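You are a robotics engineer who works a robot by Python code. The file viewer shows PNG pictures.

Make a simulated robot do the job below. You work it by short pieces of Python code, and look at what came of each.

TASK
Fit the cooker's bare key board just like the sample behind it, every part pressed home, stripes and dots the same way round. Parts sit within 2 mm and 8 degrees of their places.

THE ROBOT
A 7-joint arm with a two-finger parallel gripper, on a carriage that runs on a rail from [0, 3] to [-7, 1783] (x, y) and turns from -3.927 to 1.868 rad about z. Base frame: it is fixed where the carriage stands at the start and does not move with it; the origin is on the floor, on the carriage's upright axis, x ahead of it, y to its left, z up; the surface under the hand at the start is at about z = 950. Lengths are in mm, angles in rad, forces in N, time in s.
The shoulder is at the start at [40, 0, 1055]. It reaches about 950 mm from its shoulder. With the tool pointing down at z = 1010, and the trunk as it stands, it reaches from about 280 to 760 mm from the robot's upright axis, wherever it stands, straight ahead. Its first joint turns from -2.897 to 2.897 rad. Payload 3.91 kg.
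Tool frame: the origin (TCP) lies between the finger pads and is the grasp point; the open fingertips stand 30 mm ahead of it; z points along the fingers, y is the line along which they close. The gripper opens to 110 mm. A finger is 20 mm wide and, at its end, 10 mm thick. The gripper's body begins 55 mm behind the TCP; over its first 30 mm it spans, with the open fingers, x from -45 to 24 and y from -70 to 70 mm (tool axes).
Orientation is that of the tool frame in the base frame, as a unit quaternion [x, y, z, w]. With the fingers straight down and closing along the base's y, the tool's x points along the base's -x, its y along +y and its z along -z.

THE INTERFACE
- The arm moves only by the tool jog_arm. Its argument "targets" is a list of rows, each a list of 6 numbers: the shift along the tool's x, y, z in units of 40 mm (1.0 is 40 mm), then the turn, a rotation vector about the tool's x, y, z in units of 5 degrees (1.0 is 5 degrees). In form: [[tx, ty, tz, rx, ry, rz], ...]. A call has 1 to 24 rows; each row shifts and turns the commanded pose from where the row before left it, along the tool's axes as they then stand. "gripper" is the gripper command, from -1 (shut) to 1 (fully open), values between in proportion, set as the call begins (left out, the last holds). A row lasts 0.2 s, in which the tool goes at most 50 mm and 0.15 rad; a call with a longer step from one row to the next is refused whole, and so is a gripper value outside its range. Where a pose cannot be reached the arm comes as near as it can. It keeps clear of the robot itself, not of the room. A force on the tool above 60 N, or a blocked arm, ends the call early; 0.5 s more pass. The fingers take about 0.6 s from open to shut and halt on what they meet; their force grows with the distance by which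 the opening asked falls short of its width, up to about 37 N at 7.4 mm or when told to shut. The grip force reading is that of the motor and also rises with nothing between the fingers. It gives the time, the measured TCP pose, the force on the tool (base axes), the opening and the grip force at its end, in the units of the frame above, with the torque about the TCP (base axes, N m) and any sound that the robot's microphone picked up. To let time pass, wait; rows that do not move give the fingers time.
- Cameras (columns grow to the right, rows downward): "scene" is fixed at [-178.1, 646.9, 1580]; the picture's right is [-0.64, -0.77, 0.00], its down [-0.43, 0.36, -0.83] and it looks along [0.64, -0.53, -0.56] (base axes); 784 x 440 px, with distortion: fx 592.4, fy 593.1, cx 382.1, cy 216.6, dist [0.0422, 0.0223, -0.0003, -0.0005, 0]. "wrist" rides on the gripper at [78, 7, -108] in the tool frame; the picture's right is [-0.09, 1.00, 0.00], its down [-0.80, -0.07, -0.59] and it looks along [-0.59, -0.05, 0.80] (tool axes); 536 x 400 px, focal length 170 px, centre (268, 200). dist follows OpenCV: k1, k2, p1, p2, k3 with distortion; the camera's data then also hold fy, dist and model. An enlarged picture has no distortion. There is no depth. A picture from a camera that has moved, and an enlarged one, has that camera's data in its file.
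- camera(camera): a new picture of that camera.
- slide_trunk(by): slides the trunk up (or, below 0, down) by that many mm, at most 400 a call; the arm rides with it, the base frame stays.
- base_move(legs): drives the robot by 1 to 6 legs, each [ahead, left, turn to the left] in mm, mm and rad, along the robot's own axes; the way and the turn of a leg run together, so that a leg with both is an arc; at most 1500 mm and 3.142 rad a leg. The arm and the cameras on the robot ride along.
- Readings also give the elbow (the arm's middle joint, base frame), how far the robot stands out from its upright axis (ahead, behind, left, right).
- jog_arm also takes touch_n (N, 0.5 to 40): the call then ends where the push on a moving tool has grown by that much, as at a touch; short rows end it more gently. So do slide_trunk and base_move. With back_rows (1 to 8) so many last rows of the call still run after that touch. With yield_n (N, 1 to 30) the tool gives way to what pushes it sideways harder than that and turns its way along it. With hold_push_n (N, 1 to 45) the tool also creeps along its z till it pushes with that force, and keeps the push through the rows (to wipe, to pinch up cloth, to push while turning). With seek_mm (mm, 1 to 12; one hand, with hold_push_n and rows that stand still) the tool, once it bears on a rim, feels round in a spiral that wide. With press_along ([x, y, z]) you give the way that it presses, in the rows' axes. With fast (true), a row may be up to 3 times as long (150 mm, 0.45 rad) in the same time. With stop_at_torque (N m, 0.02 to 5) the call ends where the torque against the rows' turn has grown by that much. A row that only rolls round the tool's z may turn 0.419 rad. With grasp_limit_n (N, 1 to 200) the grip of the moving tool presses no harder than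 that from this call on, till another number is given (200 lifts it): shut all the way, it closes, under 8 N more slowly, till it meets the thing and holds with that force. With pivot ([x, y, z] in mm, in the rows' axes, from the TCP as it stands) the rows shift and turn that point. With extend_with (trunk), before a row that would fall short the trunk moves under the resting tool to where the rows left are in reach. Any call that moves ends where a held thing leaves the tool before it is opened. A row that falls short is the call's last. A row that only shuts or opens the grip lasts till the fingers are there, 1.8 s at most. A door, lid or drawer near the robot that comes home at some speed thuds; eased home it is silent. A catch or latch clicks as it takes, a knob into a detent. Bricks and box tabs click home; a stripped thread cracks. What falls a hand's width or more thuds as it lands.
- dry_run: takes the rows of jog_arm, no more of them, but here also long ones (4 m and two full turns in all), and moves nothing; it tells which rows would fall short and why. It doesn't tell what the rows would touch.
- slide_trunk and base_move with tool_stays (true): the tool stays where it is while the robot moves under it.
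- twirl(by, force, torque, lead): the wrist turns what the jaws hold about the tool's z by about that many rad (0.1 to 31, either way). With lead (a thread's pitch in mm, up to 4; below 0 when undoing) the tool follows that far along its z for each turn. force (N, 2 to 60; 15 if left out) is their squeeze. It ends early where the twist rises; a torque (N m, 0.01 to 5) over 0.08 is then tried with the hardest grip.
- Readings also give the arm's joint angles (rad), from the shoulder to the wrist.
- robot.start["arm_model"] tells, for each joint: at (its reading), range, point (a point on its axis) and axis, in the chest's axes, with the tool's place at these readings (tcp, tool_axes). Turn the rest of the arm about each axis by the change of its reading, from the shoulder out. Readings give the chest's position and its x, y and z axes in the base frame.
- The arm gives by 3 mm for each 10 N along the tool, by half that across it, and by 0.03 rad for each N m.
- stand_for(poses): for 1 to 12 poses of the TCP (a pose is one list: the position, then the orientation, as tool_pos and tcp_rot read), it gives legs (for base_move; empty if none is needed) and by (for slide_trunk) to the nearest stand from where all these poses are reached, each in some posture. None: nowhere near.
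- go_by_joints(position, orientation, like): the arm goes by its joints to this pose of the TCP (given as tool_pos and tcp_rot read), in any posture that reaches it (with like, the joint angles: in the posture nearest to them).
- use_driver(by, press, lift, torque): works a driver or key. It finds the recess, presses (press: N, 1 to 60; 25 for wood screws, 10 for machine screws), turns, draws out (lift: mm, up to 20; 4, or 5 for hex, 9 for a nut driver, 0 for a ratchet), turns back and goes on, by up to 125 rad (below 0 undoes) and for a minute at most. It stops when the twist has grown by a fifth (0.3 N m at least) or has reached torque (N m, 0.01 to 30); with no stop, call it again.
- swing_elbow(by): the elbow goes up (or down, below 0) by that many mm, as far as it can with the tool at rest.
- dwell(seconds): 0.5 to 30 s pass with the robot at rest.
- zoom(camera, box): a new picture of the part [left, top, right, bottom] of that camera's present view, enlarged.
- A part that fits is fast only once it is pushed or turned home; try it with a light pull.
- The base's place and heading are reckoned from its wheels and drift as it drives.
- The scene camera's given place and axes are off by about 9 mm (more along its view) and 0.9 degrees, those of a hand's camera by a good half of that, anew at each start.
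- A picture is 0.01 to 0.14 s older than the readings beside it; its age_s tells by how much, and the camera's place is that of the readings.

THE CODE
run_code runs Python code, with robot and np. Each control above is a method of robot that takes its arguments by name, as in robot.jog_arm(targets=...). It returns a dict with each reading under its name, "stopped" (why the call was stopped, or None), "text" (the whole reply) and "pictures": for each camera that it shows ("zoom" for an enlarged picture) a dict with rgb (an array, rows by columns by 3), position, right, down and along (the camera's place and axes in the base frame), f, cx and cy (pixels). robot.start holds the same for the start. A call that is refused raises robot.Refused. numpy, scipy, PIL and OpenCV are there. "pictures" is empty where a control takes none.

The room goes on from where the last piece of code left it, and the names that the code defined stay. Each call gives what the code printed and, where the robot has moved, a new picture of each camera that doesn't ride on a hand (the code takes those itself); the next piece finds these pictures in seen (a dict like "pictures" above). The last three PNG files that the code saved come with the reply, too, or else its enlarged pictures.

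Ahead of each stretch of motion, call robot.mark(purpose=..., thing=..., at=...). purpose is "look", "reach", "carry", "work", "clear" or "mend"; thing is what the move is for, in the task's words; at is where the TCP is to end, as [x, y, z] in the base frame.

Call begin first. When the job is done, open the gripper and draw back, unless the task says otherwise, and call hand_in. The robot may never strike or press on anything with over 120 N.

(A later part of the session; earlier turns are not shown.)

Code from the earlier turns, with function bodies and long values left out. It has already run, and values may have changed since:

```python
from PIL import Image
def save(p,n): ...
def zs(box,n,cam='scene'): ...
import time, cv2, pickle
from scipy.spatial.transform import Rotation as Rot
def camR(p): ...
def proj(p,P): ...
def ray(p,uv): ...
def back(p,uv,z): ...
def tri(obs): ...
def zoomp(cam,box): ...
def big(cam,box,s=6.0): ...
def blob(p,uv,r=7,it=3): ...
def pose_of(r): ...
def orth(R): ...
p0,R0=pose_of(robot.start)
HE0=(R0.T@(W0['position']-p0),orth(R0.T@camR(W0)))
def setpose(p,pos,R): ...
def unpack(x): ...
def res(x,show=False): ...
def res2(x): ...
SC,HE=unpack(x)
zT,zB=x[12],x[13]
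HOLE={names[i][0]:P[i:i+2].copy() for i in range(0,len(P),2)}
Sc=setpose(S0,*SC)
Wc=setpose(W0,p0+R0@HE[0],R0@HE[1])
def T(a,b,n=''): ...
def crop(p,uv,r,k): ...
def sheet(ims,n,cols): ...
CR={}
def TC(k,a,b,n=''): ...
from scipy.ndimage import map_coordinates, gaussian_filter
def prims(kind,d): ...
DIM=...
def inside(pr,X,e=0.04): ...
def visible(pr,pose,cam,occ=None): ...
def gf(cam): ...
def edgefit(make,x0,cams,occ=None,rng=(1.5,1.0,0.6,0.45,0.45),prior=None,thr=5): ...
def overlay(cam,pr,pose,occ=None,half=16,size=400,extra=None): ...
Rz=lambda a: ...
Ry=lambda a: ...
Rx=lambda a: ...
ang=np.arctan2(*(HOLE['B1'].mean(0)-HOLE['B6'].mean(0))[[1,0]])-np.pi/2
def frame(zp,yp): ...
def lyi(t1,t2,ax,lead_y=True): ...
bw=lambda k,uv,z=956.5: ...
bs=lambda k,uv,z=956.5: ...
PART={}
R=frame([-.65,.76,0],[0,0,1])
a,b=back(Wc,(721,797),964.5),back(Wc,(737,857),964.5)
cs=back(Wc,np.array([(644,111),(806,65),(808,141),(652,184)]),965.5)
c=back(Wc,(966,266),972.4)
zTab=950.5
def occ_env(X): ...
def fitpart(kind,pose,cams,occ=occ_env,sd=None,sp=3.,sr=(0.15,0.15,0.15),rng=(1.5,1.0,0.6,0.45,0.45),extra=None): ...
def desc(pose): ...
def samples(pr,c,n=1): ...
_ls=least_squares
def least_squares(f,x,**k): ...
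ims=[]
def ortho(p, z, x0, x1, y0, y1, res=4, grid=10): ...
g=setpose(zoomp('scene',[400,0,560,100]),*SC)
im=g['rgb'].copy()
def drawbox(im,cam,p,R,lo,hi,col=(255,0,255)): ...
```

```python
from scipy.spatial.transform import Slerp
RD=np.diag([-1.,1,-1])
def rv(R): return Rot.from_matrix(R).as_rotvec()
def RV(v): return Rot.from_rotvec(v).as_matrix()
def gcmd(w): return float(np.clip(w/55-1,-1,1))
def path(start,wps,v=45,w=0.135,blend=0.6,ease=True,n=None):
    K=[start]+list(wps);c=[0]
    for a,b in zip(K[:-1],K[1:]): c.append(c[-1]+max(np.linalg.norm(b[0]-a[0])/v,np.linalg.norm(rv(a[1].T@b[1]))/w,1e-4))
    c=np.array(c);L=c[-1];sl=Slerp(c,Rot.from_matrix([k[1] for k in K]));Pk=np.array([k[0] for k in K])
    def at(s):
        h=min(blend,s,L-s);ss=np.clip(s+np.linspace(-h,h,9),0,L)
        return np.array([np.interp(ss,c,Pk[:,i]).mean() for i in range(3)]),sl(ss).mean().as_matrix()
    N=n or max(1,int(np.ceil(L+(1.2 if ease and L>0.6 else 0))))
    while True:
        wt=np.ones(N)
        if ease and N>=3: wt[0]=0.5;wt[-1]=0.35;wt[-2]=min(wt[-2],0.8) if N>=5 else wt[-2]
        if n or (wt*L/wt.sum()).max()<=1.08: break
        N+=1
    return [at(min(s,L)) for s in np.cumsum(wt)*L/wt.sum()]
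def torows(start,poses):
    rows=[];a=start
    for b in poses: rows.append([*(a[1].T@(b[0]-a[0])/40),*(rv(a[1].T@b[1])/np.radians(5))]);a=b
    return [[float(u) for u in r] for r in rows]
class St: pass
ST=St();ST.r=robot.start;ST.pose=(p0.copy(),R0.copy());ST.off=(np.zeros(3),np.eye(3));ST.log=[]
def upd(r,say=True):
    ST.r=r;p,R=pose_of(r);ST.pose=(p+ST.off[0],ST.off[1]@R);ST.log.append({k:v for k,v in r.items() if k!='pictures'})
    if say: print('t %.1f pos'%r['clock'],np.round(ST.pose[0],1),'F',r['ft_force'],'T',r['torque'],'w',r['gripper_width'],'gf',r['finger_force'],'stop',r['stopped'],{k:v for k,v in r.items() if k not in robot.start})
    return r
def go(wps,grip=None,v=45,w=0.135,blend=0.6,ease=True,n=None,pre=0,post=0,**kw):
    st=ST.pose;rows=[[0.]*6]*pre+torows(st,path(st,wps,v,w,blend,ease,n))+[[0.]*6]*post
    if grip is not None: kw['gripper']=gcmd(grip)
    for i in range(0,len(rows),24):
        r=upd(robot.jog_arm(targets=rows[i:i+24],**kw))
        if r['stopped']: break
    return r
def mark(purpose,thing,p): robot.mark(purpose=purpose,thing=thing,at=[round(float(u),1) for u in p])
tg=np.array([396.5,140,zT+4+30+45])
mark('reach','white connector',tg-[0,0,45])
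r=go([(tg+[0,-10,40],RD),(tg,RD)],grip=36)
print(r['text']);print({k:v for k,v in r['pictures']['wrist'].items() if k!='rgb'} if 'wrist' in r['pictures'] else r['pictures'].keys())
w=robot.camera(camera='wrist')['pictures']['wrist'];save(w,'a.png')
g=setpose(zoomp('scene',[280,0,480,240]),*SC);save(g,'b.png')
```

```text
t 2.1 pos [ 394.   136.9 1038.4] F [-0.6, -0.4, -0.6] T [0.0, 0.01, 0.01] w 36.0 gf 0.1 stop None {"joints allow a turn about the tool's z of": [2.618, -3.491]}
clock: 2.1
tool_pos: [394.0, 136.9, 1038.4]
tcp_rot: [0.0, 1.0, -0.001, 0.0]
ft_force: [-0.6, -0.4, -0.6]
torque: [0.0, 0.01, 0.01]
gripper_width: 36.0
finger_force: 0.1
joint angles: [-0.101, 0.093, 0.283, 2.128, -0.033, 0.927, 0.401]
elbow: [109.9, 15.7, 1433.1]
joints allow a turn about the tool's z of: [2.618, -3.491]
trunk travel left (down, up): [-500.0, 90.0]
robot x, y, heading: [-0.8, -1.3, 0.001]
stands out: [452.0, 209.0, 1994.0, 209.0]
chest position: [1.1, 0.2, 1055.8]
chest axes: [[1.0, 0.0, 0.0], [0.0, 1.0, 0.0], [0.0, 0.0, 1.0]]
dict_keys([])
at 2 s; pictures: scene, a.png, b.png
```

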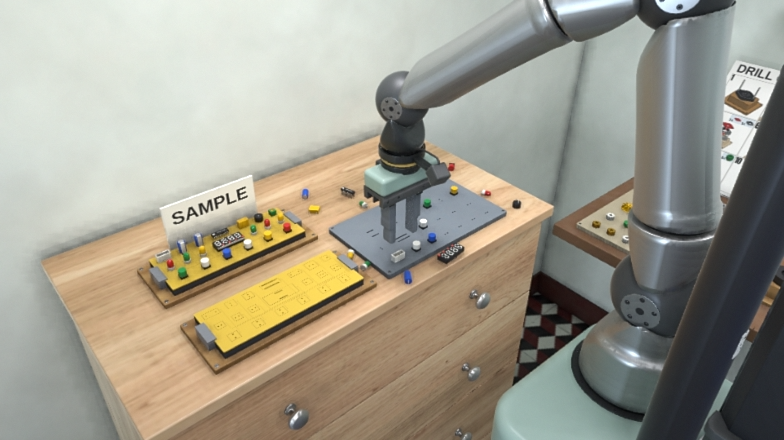

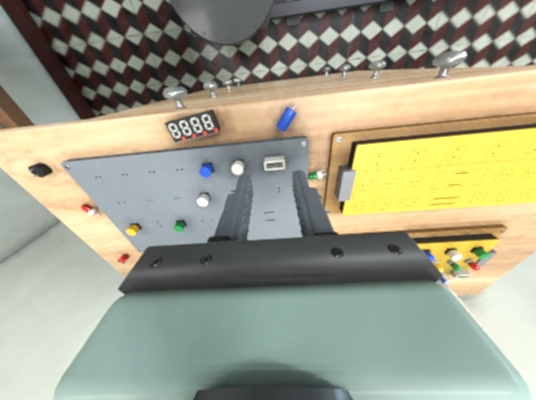

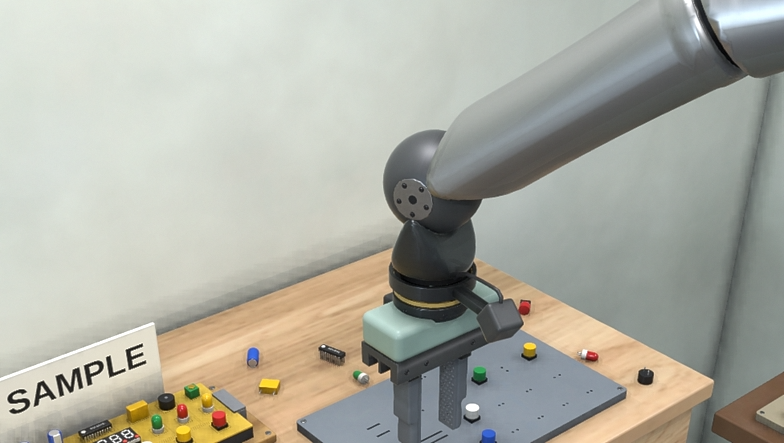

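```python
def toolread(w):
    R=orth(camR(w))@HE0[1].T;return w['position']-R@HE0[0],R
def wcam(p,tool): return setpose(p,tool[0]+tool[1]@HE[0],tool[1]@HE[1])
def handocc(tool,wd,m=0.0):
    p,R=tool
    def f(X):
        Q=(X-p)@R;x,y,z=Q[...,0],abs(Q[...,1]),Q[...,2]
        return ((abs(x)<9.6+m)&(y>wd/2+0.3-m)&(y<wd/2+10.5+m)&(z<29.7+m)&(z>-55))|((abs(x)<9.6+m)&(y>wd/2+0.3-m)&(y<wd/2+15.5+m)&(z<9+m)&(z>-55))|((abs(x)<24+m)&(y<56+m)&(z<-55+m)&(z>-110))
    return f
FREE={k:True for k in HOLE}
def findholes(cam,tool,wd,search=2.0,keys=None):
    out=[];oc=handocc(tool,wd,2.0);g=cam['rgb'].astype(np.float32).mean(2);cam['g']=g
    for k,h in HOLE.items():
        if not FREE[k] or (keys and k not in keys): continue
        for i in range(2):
            X=h[i];d=cam['position']-X;D=np.linalg.norm(d);dep=-d@cam['along']
            if dep<20: continue
            if oc(X+d*np.linspace(0,0.93,200)[:,None]).any(): continue
            uv=proj(cam,X);a=np.linspace(0,2*np.pi,12);e=np.linalg.norm(proj(cam,X+1.1*np.c_[np.cos(a),np.sin(a),0*a])-uv,axis=1)
            if e.min()<1.2: continue
            if not(10<uv[0]<g.shape[1]-10 and 10<uv[1]<g.shape[0]-10): continue
            out.append((k,i,uv,e.max(),e.min()))
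    return out
def holeblob(cam,X):
    # centroid on the rectified plane round X
    s=np.arange(-2.6,2.61,0.1);xx,yy=np.meshgrid(s,s,indexing='ij');c=X.copy();d=np.hypot(xx,yy)
    for it in range(4):
        uv=proj(cam,c+np.stack([xx,yy,0*xx],-1));a=map_coordinates(cam['g'],[uv[...,1]-.5,uv[...,0]-.5],order=1,mode='nearest')
        ring=a[(d>1.9)&(d<2.6)];bg=np.median(ring);mn=a[d<1.9].min()
        if bg-mn<25: return None
        w=np.clip((bg-a)/(bg-mn)-0.3,0,0.4)/0.4*(d<1.9);c=c+np.array([(w*xx).sum(),(w*yy).sum(),0])/w.sum()
    area=w.sum()*0.01
    if np.percentile(abs(ring-bg),90)>0.3*(bg-mn) or not 1.5<area<7: return None
    return proj(cam,c),area
def locate(pics,tool,wd,say=True,sp=1.5,sr=0.004):
    t0=tool
    # coarse: shift in the plane that darkens the predicted holes most
    best=None;fs=[(wcam(p,tool),) for p in pics];fs=[(c[0],findholes(c[0],tool,wd)) for c in fs]
    s=np.arange(-5,5.01,0.4);dx,dy=np.meshgrid(s,s,indexing='ij');sc=np.zeros_like(dx);n=0
    for c,F in fs:
        gs=gaussian_filter(c['g'],1.0)-gaussian_filter(c['g'],10.0)
        for k,i,uv,_,_ in F:
            u=proj(c,HOLE[k][i]+np.stack([dx,dy,0*dx],-1));sc+=map_coordinates(gs,[u[...,1]-.5,u[...,0]-.5],order=1,mode='nearest');n+=1
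    j=np.unravel_index(sc.argmin(),sc.shape);tool=(tool[0]-np.array([dx[j],dy[j],0]),tool[1])
    for it in range(3):
        obs=[]
        for ip,p in enumerate(pics):
            c=wcam(p,tool)
            for k,i,uv,a,b in findholes(c,tool,wd):
                o=holeblob(c,HOLE[k][i])
                if o is not None: obs.append((ip,k,i,o[0],o[1]))
        def mk(x): return (t0[0]+x[:3],RV(x[3:])@t0[1])
        def f(x):
            cs=[wcam(p,mk(x)) for p in pics]
            return np.concatenate([(proj(cs[ip],HOLE[k][i])-uv)/0.15 for ip,k,i,uv,_ in obs]+[x[:3]/sp,x[3:]/sr])
        s_=_ls(f,np.r_[tool[0]-t0[0],rv(tool[1]@t0[1].T)],loss='soft_l1',x_scale=[1,1,1,.005,.005,.005]);tool=mk(s_.x)
    if say: print('locate: %d holes, med res %.2f px, shift'%(len(obs),np.median(abs(s_.fun[:-6]))*.15 if obs else -1),np.round(s_.x[:3],2),'rot',np.round(s_.x[3:],4),'sd',np.round(np.sqrt(np.diag(np.linalg.inv(s_.jac.T@s_.jac)))[:3],2))
    return tool,obs
W1=big('wrist',[70,100,536,235],4.0)
tr=toolread(W1);print(tr[0],rv(tr[1]@RD.T))
tool,obs=locate([W1],tr,36);print(np.mean([o[4] for o in obs]))
VIEWS=[dict(read=tr,pics=[W1],obs=obs,tool=tool)]
c=wcam(W1,tool);im=W1['rgb'].copy()
for ip,k,i,uv,_ in obs: cv2.circle(im,tuple(uv.astype(int).tolist()),8,(255,0,255),1)
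Image.fromarray(im).save('a.png')
g=setpose(big('scene',[350,60,470,250],6),*SC);im=g['rgb'].copy();p,R=tool
drawbox(im,g,p,R,(-24,-55,-75),(24,55,-55));drawbox(im,g,p,R,(-10,18,10),(10,28,30),(0,255,0));drawbox(im,g,p,R,(-10,-28,10),(10,-18,30),(0,255,0))
drawbox(im,g,p,R,(-22,-52,-103),(22,52,-75),(0,255,255))
cp=p+R@HE[0];drawbox(im,g,cp,R@HE[1],(-14,-14,-24),(14,14,2),(255,255,0))
Image.fromarray(im).save('b.png');G1=g
```

```text
[ 394.63662123  137.49576706 1037.97639063] [-0.00038661  0.00158497  0.00173896]
locate: 48 holes, med res 0.03 px, shift [0.71 0.36 1.43] rot [-0.001  -0.0006 -0.0012] sd [0.02 0.02 0.01]
2.961013
at 2 s; pictures: a.png, b.png
```

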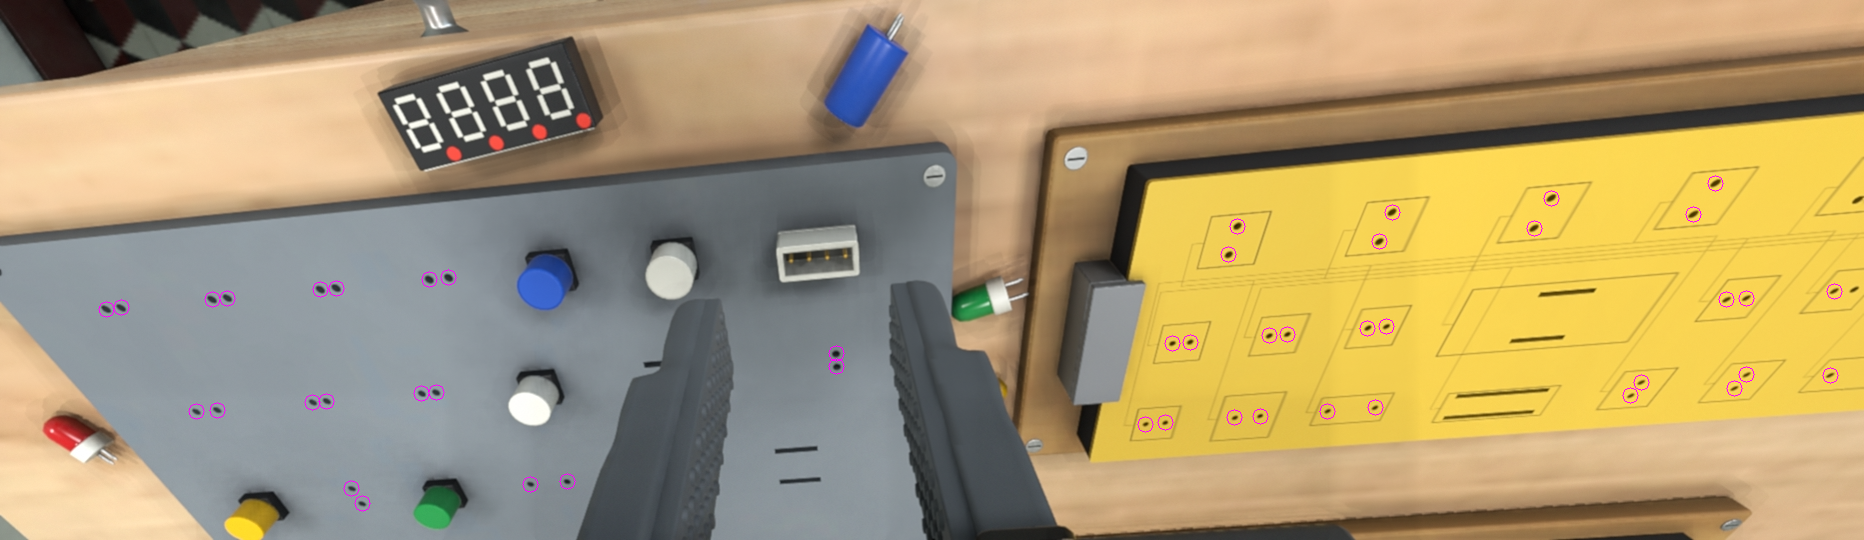

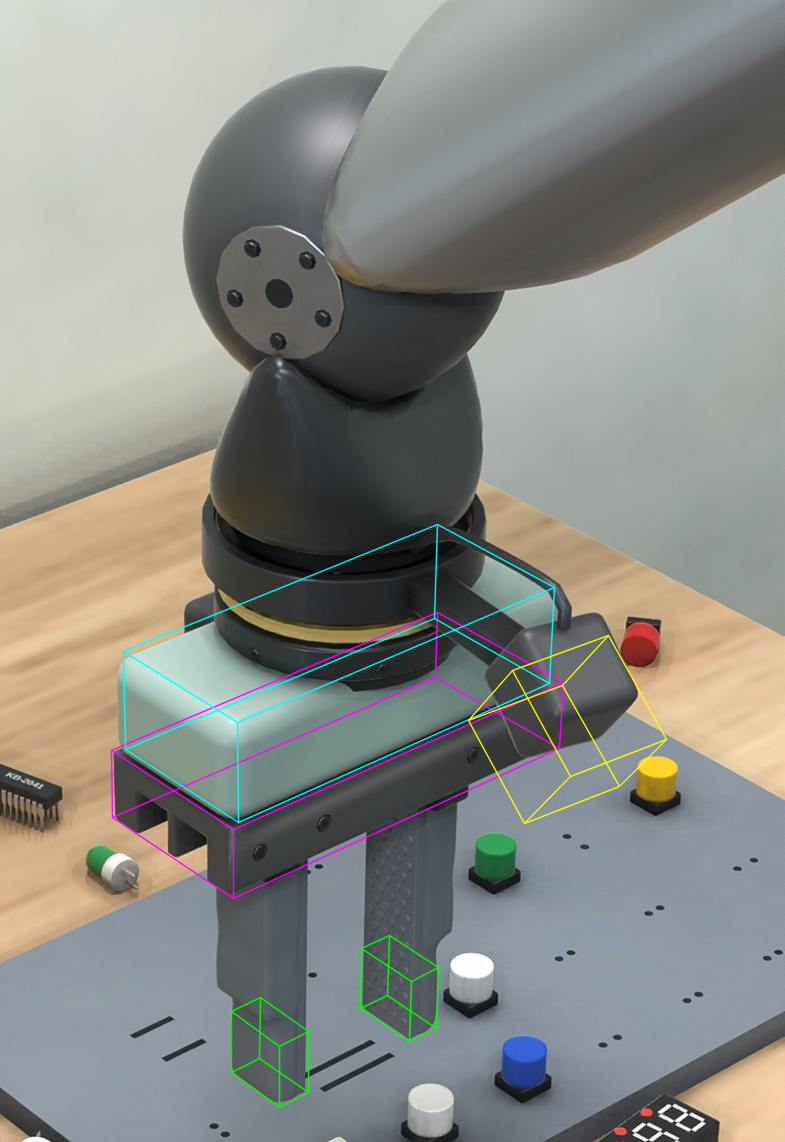

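```python
ST.pose=tool
C1=wcam(W1,tool)
def orocc(*fs): return lambda X:np.any([f(X) for f in fs],0)
DIM['conn']=[5,11.8,11.8,3.4,10.25];DIM['btn']=[5.8,4.4,6.42,13.7];DIM['cap']=[5.93,20.5,4.6,21];DIM['disp']=[9.9,24.65,0.4,8.85];DIM['buz']=[7.8,9.7];DIM['trim']=[5,5,10];DIM['film']=[4.2,9.4,14.5]
ims=[]
for k in ['conn','disp','capB','grnB','bbtn','wbtn2','wbtn1','redB']:
    kind,pose=PART[k];cams=[Sc,Wc,C1]
    pr,po,d,e=fitpart(kind,pose,cams,[occ_env,occ_env,orocc(occ_env,handocc(tool,36,1))],sd=0.2,rng=(0.7,0.5,0.4,0.4))
    print(k,desc(po),np.round(d,2),np.round(e[0],3));PART[k][1]=po
    if k=='conn': DIM['conn']=list(d)
    ims.append([overlay(cc,pr,po,occ_env,half=17 if kind not in('disp','ic') else 28,size=250) for cc in (Sc,C1)])
sheet([i[0] for i in ims]+[i[1] for i in ims],'a.png',8)
# slots of the IC and the display
for n,pts in {'ic':[(787,917),(878,874),(804,935),(895,891)],'disp':[(865,964),(915,939),(896,995),(946,970)]}.items(): print(n,back(Sc,pts,zB).round(2))
print(back(Wc,[(1287,797),(1266,330)],960))
sheet([ortho(Sc,zB,412,472,314,374,12,5),ortho(Wc,zB,412,472,314,374,12,5)],'b.png',2)
```

```text
conn at [396.77 139.93 961.15] yaw 0.3 tilt [-0.7  0. ] [ 5.15 11.97 11.12  3.37 10.25] 0.048
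disp at [351.44  61.92 956.53] yaw -172.4 tilt [-0.2  0.3] [ 9.83 24.65  0.43  8.82] 0.058
capB at [346.49 162.13 956.5 ] top-azimuth -35.8 pitch -0.2 roll(y up) -2.9 [ 5.96 20.53  5.05 20.98] 0.08
grnB at [419.67 197.24 956.34] top-azimuth -71.4 pitch -4.2 roll(y up) 166.8 [ 5.44  5.16  4.75 13.05] 0.057
bbtn at [396.93  63.36 960.65] yaw 0.3 tilt [-0.1  0.2] [ 5.76  4.12  6.35 13.65] 0.06
wbtn2 at [396.87  99.75 960.55] yaw -0.3 tilt [-0.5  0.4] [ 5.76  4.51  6.44 13.69] 0.057
wbtn1 at [437.46  46.59 960.55] yaw 0.9 tilt [-0.6  0.4] [ 5.73  4.44  6.43 13.74] 0.049
redB at [ 454.92 -128.32  956.44] top-azimuth -147.5 pitch -5.1 roll(y up) -168.3 [ 5.52  5.07  4.76 12.92] 0.053
ic [[466.69 357.87 974.34]
 [466.5  331.32 974.34]
 [457.93 358.03 974.34]
 [457.95 331.44 974.34]]
disp [[438.71 351.8  974.34]
 [438.83 337.23 974.34]
 [423.95 351.81 974.34]
 [423.94 337.38 974.34]]
[[627.51582733 331.45975987 960.        ]
 [427.53180944 252.02019026 960.        ]]
at 2 s; pictures: a.png, b.png
```

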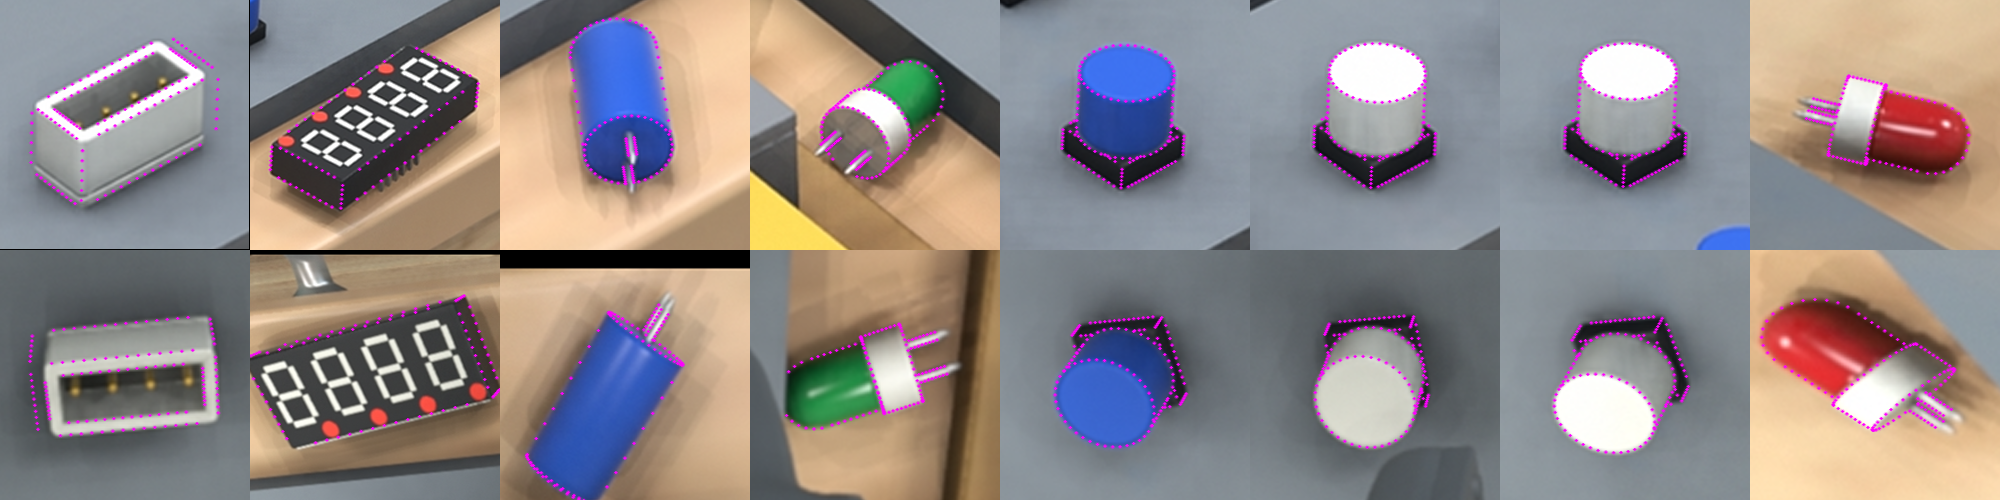

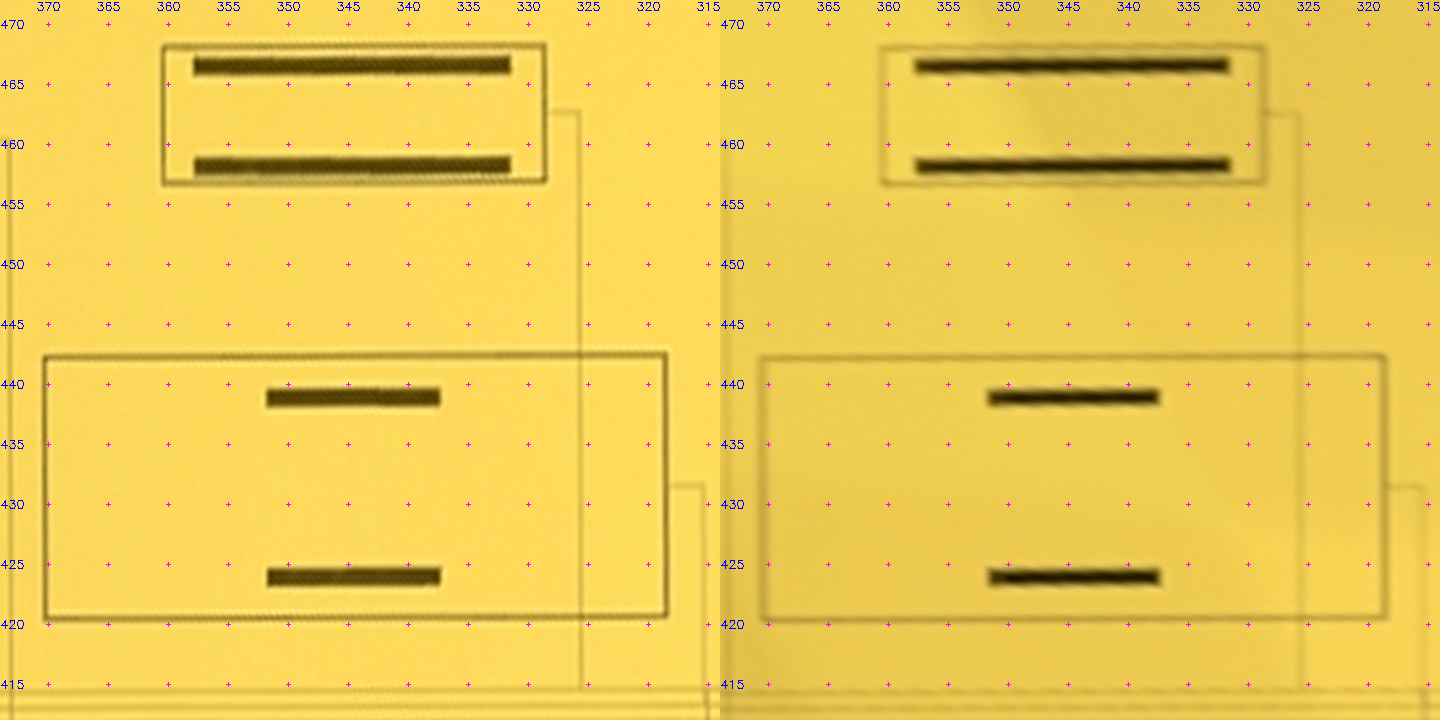

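```python
def slotc(c,z=None):
    z=z or zB;im=ortho(Sc,z,c[0]-1.6,c[0]+1.6,c[1]-14.5,c[1]+14.5,20,0).astype(float).mean(2);bg=np.percentile(im,80);w=np.clip((bg-im)/(bg-im.min())-0.4,0,0.2)
    w=cv2.morphologyEx(w.astype(np.float32),cv2.MORPH_OPEN,np.ones((11,11)));i,j=np.mgrid[:w.shape[0],:w.shape[1]]+.5
    return np.array([c[0]+1.6-(w*i).sum()/w.sum()/20,c[1]+14.5-(w*j).sum()/w.sum()/20,z])
SL={'ic':np.array([slotc((466.6,344.6)),slotc((458.2,344.6))]),'disp':np.array([slotc((438.9,344.6)),slotc((423.9,344.6))])}
print({k:v.round(2) for k,v in SL.items()})
SEAT={k:h.mean(0) for k,h in HOLE.items()};SEAT.update({k:v.mean(0) for k,v in SL.items()})
DIM['conn']=[4.9,11,11.8,3.35,9.45]
pr,po,d,e=fitpart('conn',(np.array([396.6,140.8,zT+.1]),np.eye(3)),[Sc,Wc,C1],sd=0.2,rng=(0.5,0.4,0.4),extra=lambda p:[(p[0][2]-zT-.1)/.03]);print(desc(po),d,e);DIM['conn']=list(d);PART['conn'][1]=po
ims=[overlay(cc,pr,po,occ_env) for cc in (Sc,C1)]
def go(wps,grip=None,v=45,w=0.135,blend=0.6,ease=True,n=None,pre=0,post=0,**kw):
    st=ST.pose;rows=[[0.]*6]*pre+torows(st,path(st,wps,v,w,blend,ease,n))+[[0.]*6]*post
    if grip is not None: kw['gripper']=gcmd(grip)
    for i in range(0,len(rows),24):
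        r=upd(robot.jog_arm(targets=rows[i:i+24],**kw))
        if r['stopped']: break
    if not r['stopped']: ST.pose=wps[-1]
    ST.aim=wps[-1]
    return r
def see(box=(70,100,470,235),s=3.0,near=None,say=True,dims=None):
    pics=[big('wrist',box,s)];tr=toolread(pics[0]);wd=ST.r['gripper_width']
    if near is not None:
        c0=wcam(dict(pics[0],f=169.62,cx=268,cy=200),ST.pose);u=proj(c0,near);pics.append(big('wrist',[u[0]-44,u[1]-33,u[0]+44,u[1]+33],6.0))
    tool,obs=locate(pics,tr,wd,say)
    VIEWS.append(dict(read=tr,obs=obs,tool=tool,aim=ST.aim,q=ST.r['joint angles']));ST.pose=tool;ST.cams=[wcam(p,tool) for p in pics];ST.off=(tool[0]-np.array(ST.r['tool_pos']),np.eye(3))
    if say: print('tool',np.round(tool[0],2),'off aim',np.round(tool[0]-ST.aim[0],2),np.round(rv(tool[1]@ST.aim[1].T),4))
    return tool
def scene_at(X,s=6.0):
    c=setpose(dict(f=592.4,cx=382.1,cy=216.6),*SC);u=proj(c,X);n=((u-[382.1,216.6])/592.4);u=np.array([382.1,216.6])+n*592.4*(1+0.0422*(n@n))
    w,h=784/s/2,440/s/2;u=np.clip(u,[w,h],[784-w,440-h]);return setpose(zoomp('scene',[u[0]-w,u[1]-h,u[0]+w,u[1]+h]),*SC)
tg=np.r_[po[0][:2],zT+3.5+30]
go([(tg+[0,0,20],RD),(tg,RD)],v=25)
see(near=po[0]);ims+=[overlay(ST.cams[1],pr,po,occ_env)];sc=scene_at(po[0]);ims+=[overlay(sc,pr,po,occ_env,half=30)]
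sheet(ims,'a.png',4)
```

```text
{'ic': array([[466.51, 344.63, 974.34],
       [458.15, 344.72, 974.34]]), 'disp': array([[438.88, 344.53, 974.34],
       [423.91, 344.48, 974.34]])}
at [396.76 140.81 961.15] yaw 0.3 tilt [-0.7  0.1] [ 5.15562635 11.09618719 11.11937839  3.36501902  9.37088484] (0.050068958733460844, [127, 124, 122])
t 3.2 pos [397.6 143.3 994.4] F [0.2, 1.0, 0.3] T [-0.01, 0.02, -0.01] w 36.0 gf 0.1 stop None {"joints allow a turn about the tool's z of": [2.618, -4.538]}
locate: 27 holes, med res 0.02 px, shift [ 0.18 -1.65  0.62] rot [-0.0032 -0.0017 -0.002 ] sd [0.02 0.02 0.02]
tool [397.4  143.01 995.97] off aim [0.65 2.21 2.06] [-0.0001 -0.     -0.0004]
at 3 s; pictures: scene, a.png
```

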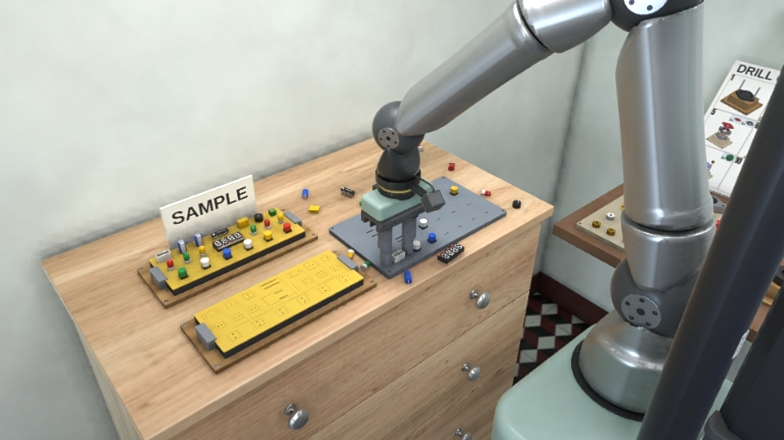

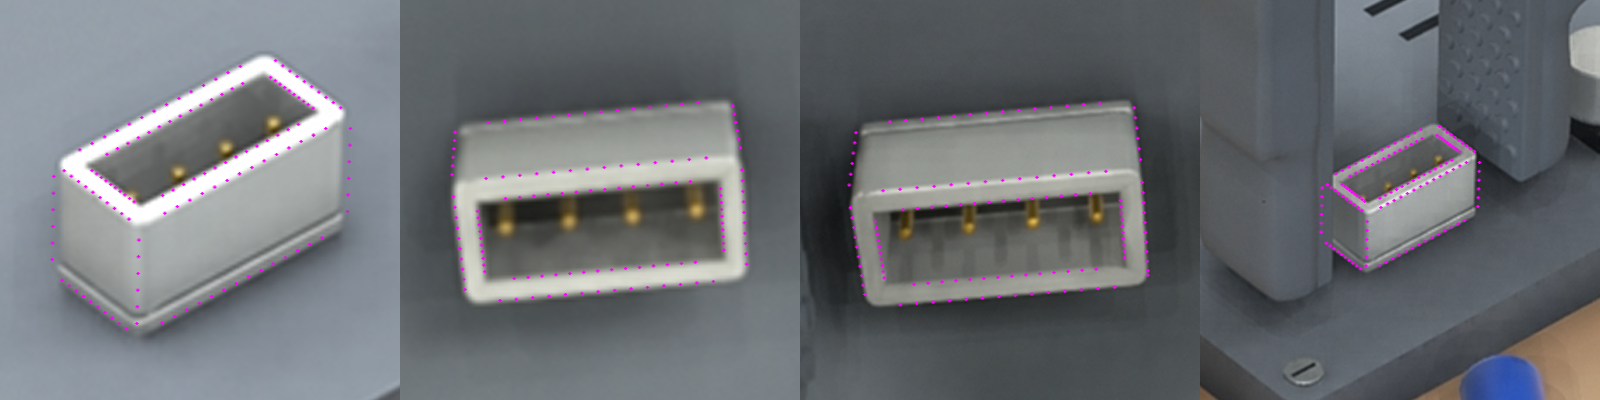

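```python
print([ (l['clock'],l['tool_pos'],l['chest position']) for l in ST.log])
go([(tg,RD)],post=1)
see()
```

```text
[(2.1, [394.0, 136.9, 1038.4], [1.1, 0.2, 1055.8]), (3.2, [397.6, 143.3, 994.4], [1.2, 0.3, 1055.8])]
t 3.7 pos [396.  140.8 995.9] F [0.2, -0.1, -0.1] T [0.0, 0.0, 0.02] w 36.0 gf 0.1 stop None {"joints allow a turn about the tool's z of": [2.618, -4.538]}
locate: 26 holes, med res 0.03 px, shift [-0.15 -0.78  1.35] rot [-0.0022 -0.0014 -0.0001] sd [0.02 0.03 0.02]
tool [396.65 140.97 993.4 ] off aim [-0.1   0.17 -0.51] [-0.0002  0.0004  0.0004]
at 4 s; pictures: scene, 082_zoom.png, 083_zoom.png, 084_zoom.png
```

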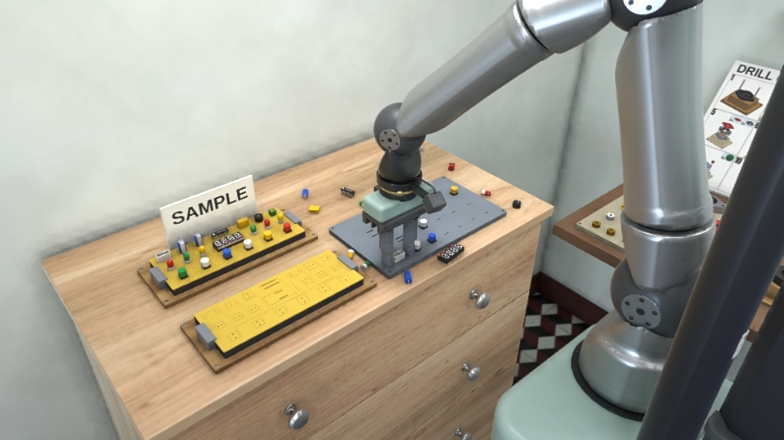

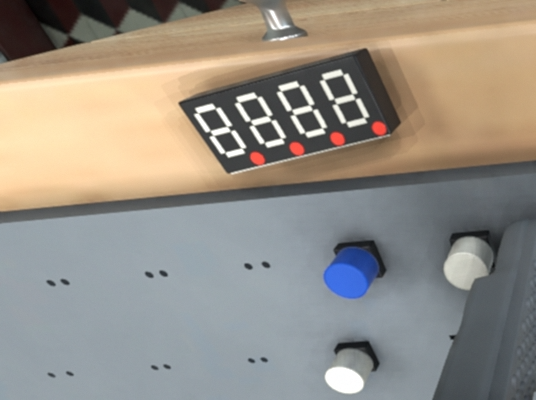

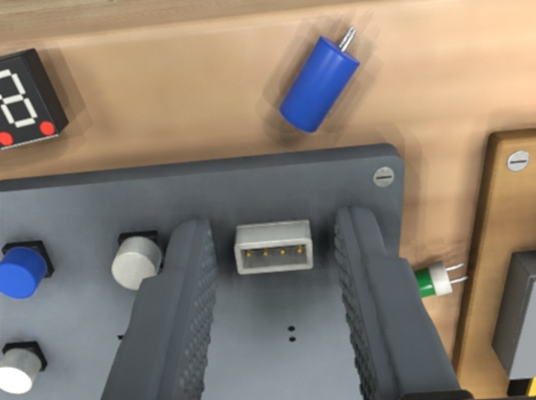

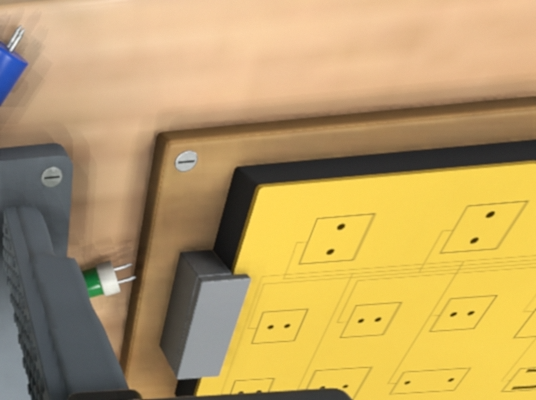

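```python
def inv(a): return (-a[1].T@a[0],a[1].T)
def mul(a,b): return (a[0]+a[1]@b[0],a[1]@b[1])
def up(a,dz,dx=0,dy=0): return (a[0]+np.array([dx,dy,dz],float),a[1])
def grip(w,lim=None,n=1):
    kw={} if lim is None else {'grasp_limit_n':lim}
    ps=ST.pose;r=upd(robot.jog_arm(targets=[[0.]*6]*n,gripper=gcmd(w),**kw));ST.pose=ps;return r
def fitheld(kind,pose,sp=0.7,sr=(0.03,0.03,0.03),rng=(0.8,0.5,0.35,0.35),scene=True,half=16,extra=None,marks=None):
    oc=orocc(occ_env,handocc(ST.pose,ST.r['gripper_width'],0.5));cams=[ST.cams[1]]+([scene_at(pose[0])] if scene else [])
    pr,po,d,e=fitpart(kind,pose,cams,oc,sp=sp,sr=sr,rng=rng,extra=extra)
    print(kind,desc(po),'moved',np.round(po[0]-pose[0],2),np.round(np.degrees(rv(po[1]@pose[1].T)),1),np.round(e[0],3),e[1])
    ST.ims=[overlay(c,pr,po,oc,half=half,extra=marks) for c in cams];ST.fc=cams
    return po
mark('reach','white connector',tg)
grip(0,20)
see(near=PART['conn'][1][0])
po=fitheld('conn',PART['conn'][1]);ims=ST.ims
G=mul(inv(ST.pose),po);print(G)
sheet(ims,'a.png',2)
```

```text
t 5.1 pos [396.7 141.  993.4] F [1.1, -0.3, -0.7] T [-0.02, -0.01, 0.01] w 21.6 gf 18.0 stop None {'mean force': [0.21, -0.18, -0.1], "joints allow a turn about the tool's z of": [2.618, -4.538]}
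locate: 27 holes, med res 0.02 px, shift [-0.43 -0.99  1.17] rot [-0.002  -0.0016 -0.0002] sd [0.02 0.02 0.02]
tool [396.39 140.74 993.23] off aim [-0.37 -0.06 -0.68] [-0.0001  0.0001  0.0003]
conn at [396.69 141.34 961.26] yaw 2.2 tilt [-0.7 -3.1] moved [-0.07  0.53  0.11] [ 3.2 -0.1  1.9] 0.051 [87, 58]
(array([-0.29841354,  0.59910732, 31.96662732]), array([[-0.99922026,  0.03749326,  0.01237459],
       [ 0.03676303,  0.99782399, -0.05473366],
       [-0.0143998 , -0.05423605, -0.99842431]]))
at 5 s; pictures: scene, a.png
```

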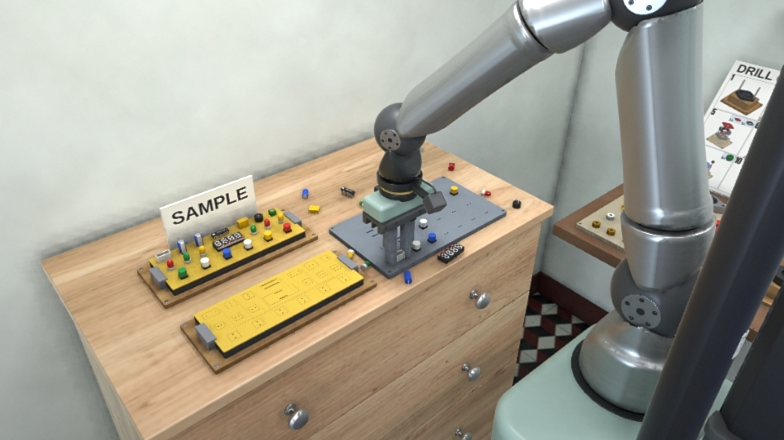

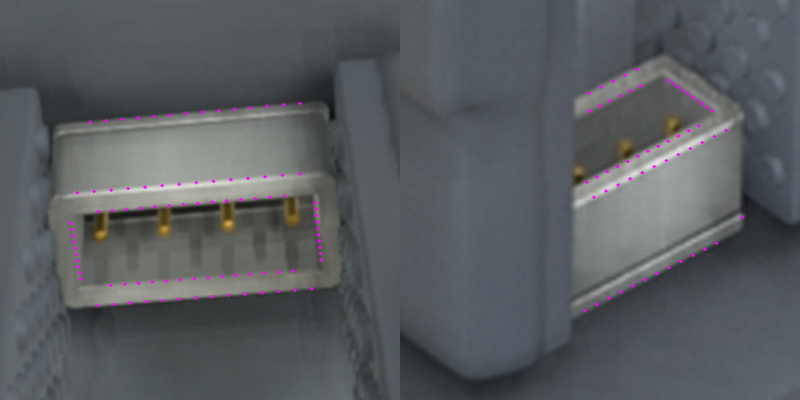

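```python
RB=Rz(ang)
G=mul(inv(ST.pose),(np.array([396.7,140.85,zT+0.1]),Rz(np.radians(0.1))));ref=ST.cams[1]
home=mul((SEAT['conn']+[0,0,0.1],RB),inv(G))
mark('carry','white connector',home[0])
s0=ST.pose
go([up(s0,22),up(s0,50,5,25),up(home,36,-5,-25),up(home,20),up(home,9)],post=1)
see(near=mul(ST.pose,G)[0])
def leads(kind,pose,z=-6):
    L=np.array([[*q[1],z] for q in prims(kind,DIM[kind]) if q[0]=='lead']);return L@pose[1].T+pose[0]
def same(a,b):
    # b resampled into the pixels of a (both ride on the hand)
    k=a['f']/b['f'];M=np.array([[k,0,a['cx']-k*b['cx']+.5*k-.5],[0,k,a['cy']-k*b['cy']+.5*k-.5]]);return cv2.warpAffine(b['rgb'],M,a['rgb'].shape[1::-1],flags=cv2.INTER_CUBIC)
po=mul(ST.pose,G);pr=prims('conn',DIM['conn']);b=same(ref,ST.cams[1])
mix=np.dstack([ref['rgb'].mean(2),b.mean(2),b.mean(2)]).astype(np.uint8)
sheet([cv2.resize(mix[100:300,168:368],(500,500)),overlay(ST.cams[1],pr,po,extra=np.vstack([leads('conn',po),HOLE['conn']]),size=500),overlay(scene_at(po[0]),pr,po,extra=np.vstack([leads('conn',po),HOLE['conn']]),size=500,half=22)],'a.png',3)
print(leads('conn',po)[::-1]-HOLE['conn'])
```

```text
t 7.6 pos [ 463.   444.6 1016. ] F [0.0, 0.5, -0.1] T [0.02, 0.01, -0.04] w 21.6 gf 17.9 stop None {"joints allow a turn about the tool's z of": [2.618, -4.363]}
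locate: 33 holes, med res 0.06 px, shift [-0.16 -2.67  1.61] rot [-0.0007 -0.0023 -0.0014] sd [0.04 0.01 0.05]
tool [ 461.69  445.19 1017.25] off aim [2.05 0.84 1.08] [ 0.0013 -0.0018 -0.0021]
[[2.12168272 0.89589323 4.19412488]
 [2.1145516  0.89258337 4.174831  ]]
at 8 s; pictures: scene, a.png
```

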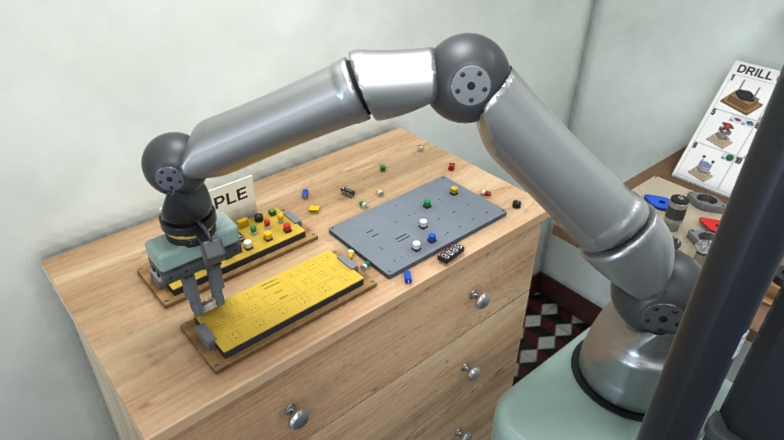

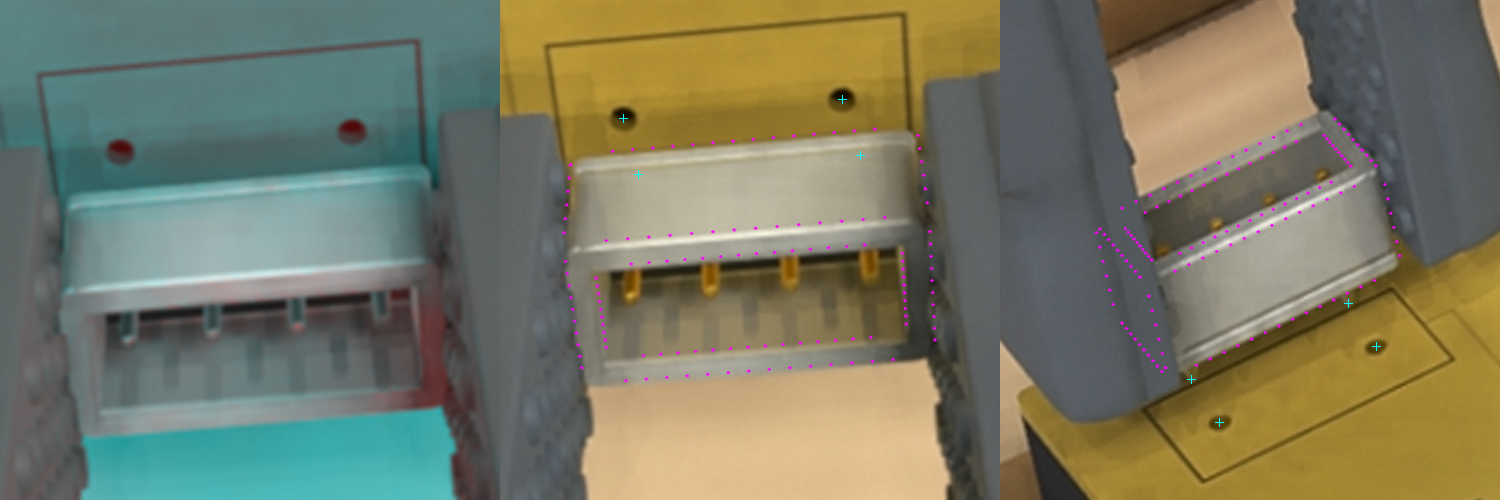

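```python
FREE['conn']=True
go([up(home,7.5)],post=1)
see(box=(70,130,400,235))
po=mul(ST.pose,G);print(leads('conn',po)[::-1]-HOLE['conn'])
Image.fromarray(np.zeros((8,8,3),np.uint8)).save('a.png')
```

```text
t 8.1 pos [ 459.1  444.  1013.4] F [0.5, -1.1, 0.6] T [0.0, -0.04, 0.01] w 21.6 gf 18.1 stop None {"joints allow a turn about the tool's z of": [2.618, -4.363]}
locate: 23 holes, med res 0.04 px, shift [-1.96 -1.64  1.72] rot [-0.0021 -0.0025 -0.0005] sd [0.05 0.02 0.08]
tool [ 459.67  443.06 1014.29] off aim [ 0.03 -1.29 -0.38] [ 0.0001 -0.001  -0.0024]
[[ 0.07482181 -1.28341212  1.22357045]
 [ 0.06382077 -1.28674157  1.22139831]]
at 8 s; pictures: scene, a.png
```

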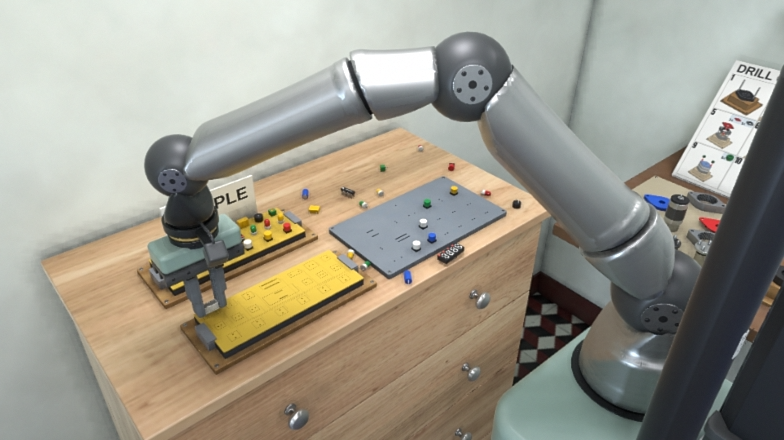

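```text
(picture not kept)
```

```python
def wait(s=0.5):
    ps=ST.pose;r=upd(robot.dwell(seconds=s));ST.pose=ps;return r
def blank(): Image.fromarray(np.zeros((8,8,3),np.uint8)).save('z.png')
print(ST.cams[0]['age_s'])
wait()
see(box=(70,130,400,235));print(ST.cams[0]['age_s'])
po=mul(ST.pose,G);print(leads('conn',po)[::-1]-HOLE['conn'])
for l in ST.log: print(l['clock'],l['joint angles'],l['chest position'],l['robot x, y, heading'])
blank()
```

```text
0.092
t 8.6 pos [ 459.7  443.1 1014.3] F [0.9, -1.3, 0.1] T [-0.03, -0.04, 0.02] w 21.6 gf 18.5 stop None {'mean force': [1.13, -0.09, -0.19]}
locate: 23 holes, med res 0.04 px, shift [-2.02 -1.67  1.59] rot [-0.0022 -0.0028 -0.0007] sd [0.05 0.02 0.08]
tool [ 459.69  443.07 1014.24] off aim [ 0.05 -1.27 -0.43] [-0.0005 -0.0011 -0.0024]
0.101
[[ 0.10270726 -1.2894764   1.16712388]
 [ 0.0915683  -1.29280449  1.17435846]]
2.1 [-0.101, 0.093, 0.283, 2.128, -0.033, 0.927, 0.401] [1.1, 0.2, 1055.8] [-0.8, -1.3, 0.001]
3.2 [-0.12, 0.175, 0.283, 2.175, -0.068, 0.803, 0.447] [1.2, 0.3, 1055.8] [-0.8, -1.3, 0.001]
3.7 [-0.117, 0.173, 0.281, 2.182, -0.068, 0.796, 0.442] [1.1, 0.3, 1055.8] [-0.7, -1.3, 0.001]
5.1 [-0.117, 0.173, 0.281, 2.182, -0.068, 0.796, 0.442] [1.2, 0.3, 1055.8] [-0.7, -1.3, 0.001]
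7.6 [-0.609, 0.7, 0.337, 1.293, -0.232, 1.187, 0.96] [1.2, 0.3, 1055.8] [-0.7, -1.3, 0.001]
8.1 [-0.609, 0.693, 0.335, 1.314, -0.232, 1.173, 0.962] [1.2, 0.3, 1055.8] [-0.7, -1.3, 0.001]
8.6 [-0.609, 0.693, 0.335, 1.312, -0.232, 1.173, 0.962] [1.2, 0.3, 1055.8] [-0.7, -1.3, 0.001]
at 9 s; pictures: scene, z.png
```

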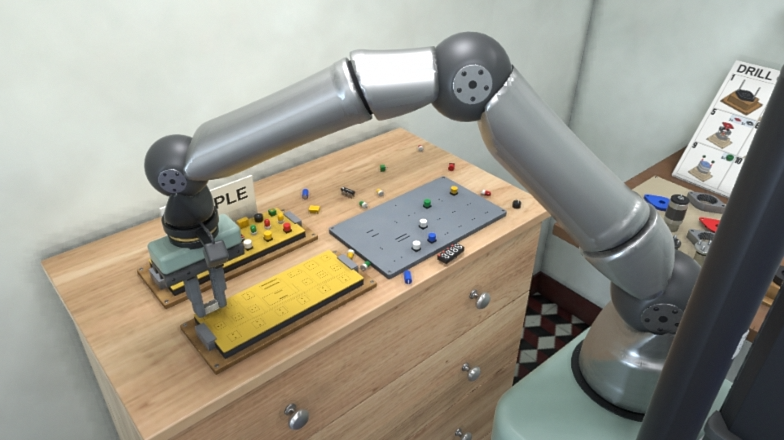

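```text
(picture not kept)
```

```python
go([up(home,6.8)],post=1)
see(box=(70,130,400,235))
po=mul(ST.pose,G);print(leads('conn',po)[::-1]-HOLE['conn'],ST.r['joint angles']);blank()
```

```text
t 9.3 pos [ 458.9  443.2 1013.7] F [2.4, 0.6, 1.1] T [-0.04, -0.06, -0.03] w 21.6 gf 18.2 stop None {"joints allow a turn about the tool's z of": [2.618, -4.363]}
locate: 23 holes, med res 0.04 px, shift [-0.97 -0.73  1.75] rot [-0.0011 -0.0005 -0.0004] sd [0.05 0.02 0.08]
tool [ 459.59  443.62 1013.63] off aim [-0.04 -0.72 -0.33] [ 0.0001 -0.003  -0.0025]
[[ 0.07730889 -0.71695745  0.56861069]
 [ 0.0641101  -0.72029071  0.56732726]] [-0.611, 0.695, 0.335, 1.312, -0.234, 1.173, 0.963]
at 9 s; pictures: scene, z.png
```

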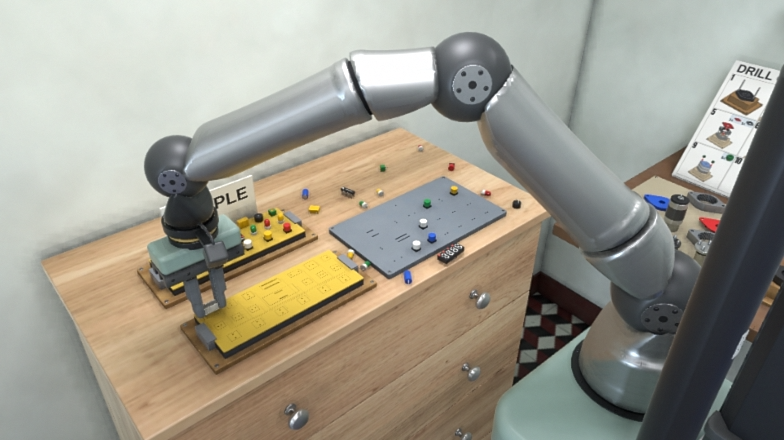

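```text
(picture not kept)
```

```python
mark('work','white connector',home[0])
a=(home[0]+[0,0,6.5],ST.pose[1]);b=(home[0]+[0,0,2],ST.pose[1])
ps=ST.pose
rows=torows(ps,[a,up(a,-1),up(a,-2.5),b])+[[0.]*6]*2
r=upd(robot.jog_arm(targets=rows,touch_n=6));ST.aim=b;ST.pose=b
FREE['conn']=False
see(box=(70,130,400,235),near=SEAT['conn'])
po=mul(ST.pose,G);print(leads('conn',po)[::-1]-HOLE['conn'],ST.r['joint angles'])
b_=same(ref,ST.cams[1]);mix=np.dstack([ref['rgb'].mean(2),b_.mean(2),b_.mean(2)]).astype(np.uint8)
sheet([cv2.resize(mix[100:300,168:368],(500,500)),overlay(scene_at(po[0]),pr,po,size=500,half=22)],'a.png',2)
```

```text
t 10.6 pos [ 460.6  446.5 1011.5] F [3.5, 0.7, 4.6] T [0.0, -0.14, -0.05] w 21.6 gf 17.8 stop None {'mean force': [3.33, 0.17, 4.52], "joints allow a turn about the tool's z of": [2.618, -4.363]}
locate: 25 holes, med res 0.04 px, shift [-0.87 -1.6   0.8 ] rot [-0.0021 -0.0012 -0.0002] sd [0.04 0.01 0.07]
tool [ 459.54  444.83 1011.06] off aim [-0.1   0.49  1.89] [ 0.0015 -0.0018  0.0052]
[[ 0.05166259  0.55159631 -1.99365035]
 [ 0.1169436   0.54861356 -2.01709575]] [-0.613, 0.698, 0.335, 1.314, -0.234, 1.164, 0.962]
at 11 s; pictures: scene, a.png
```

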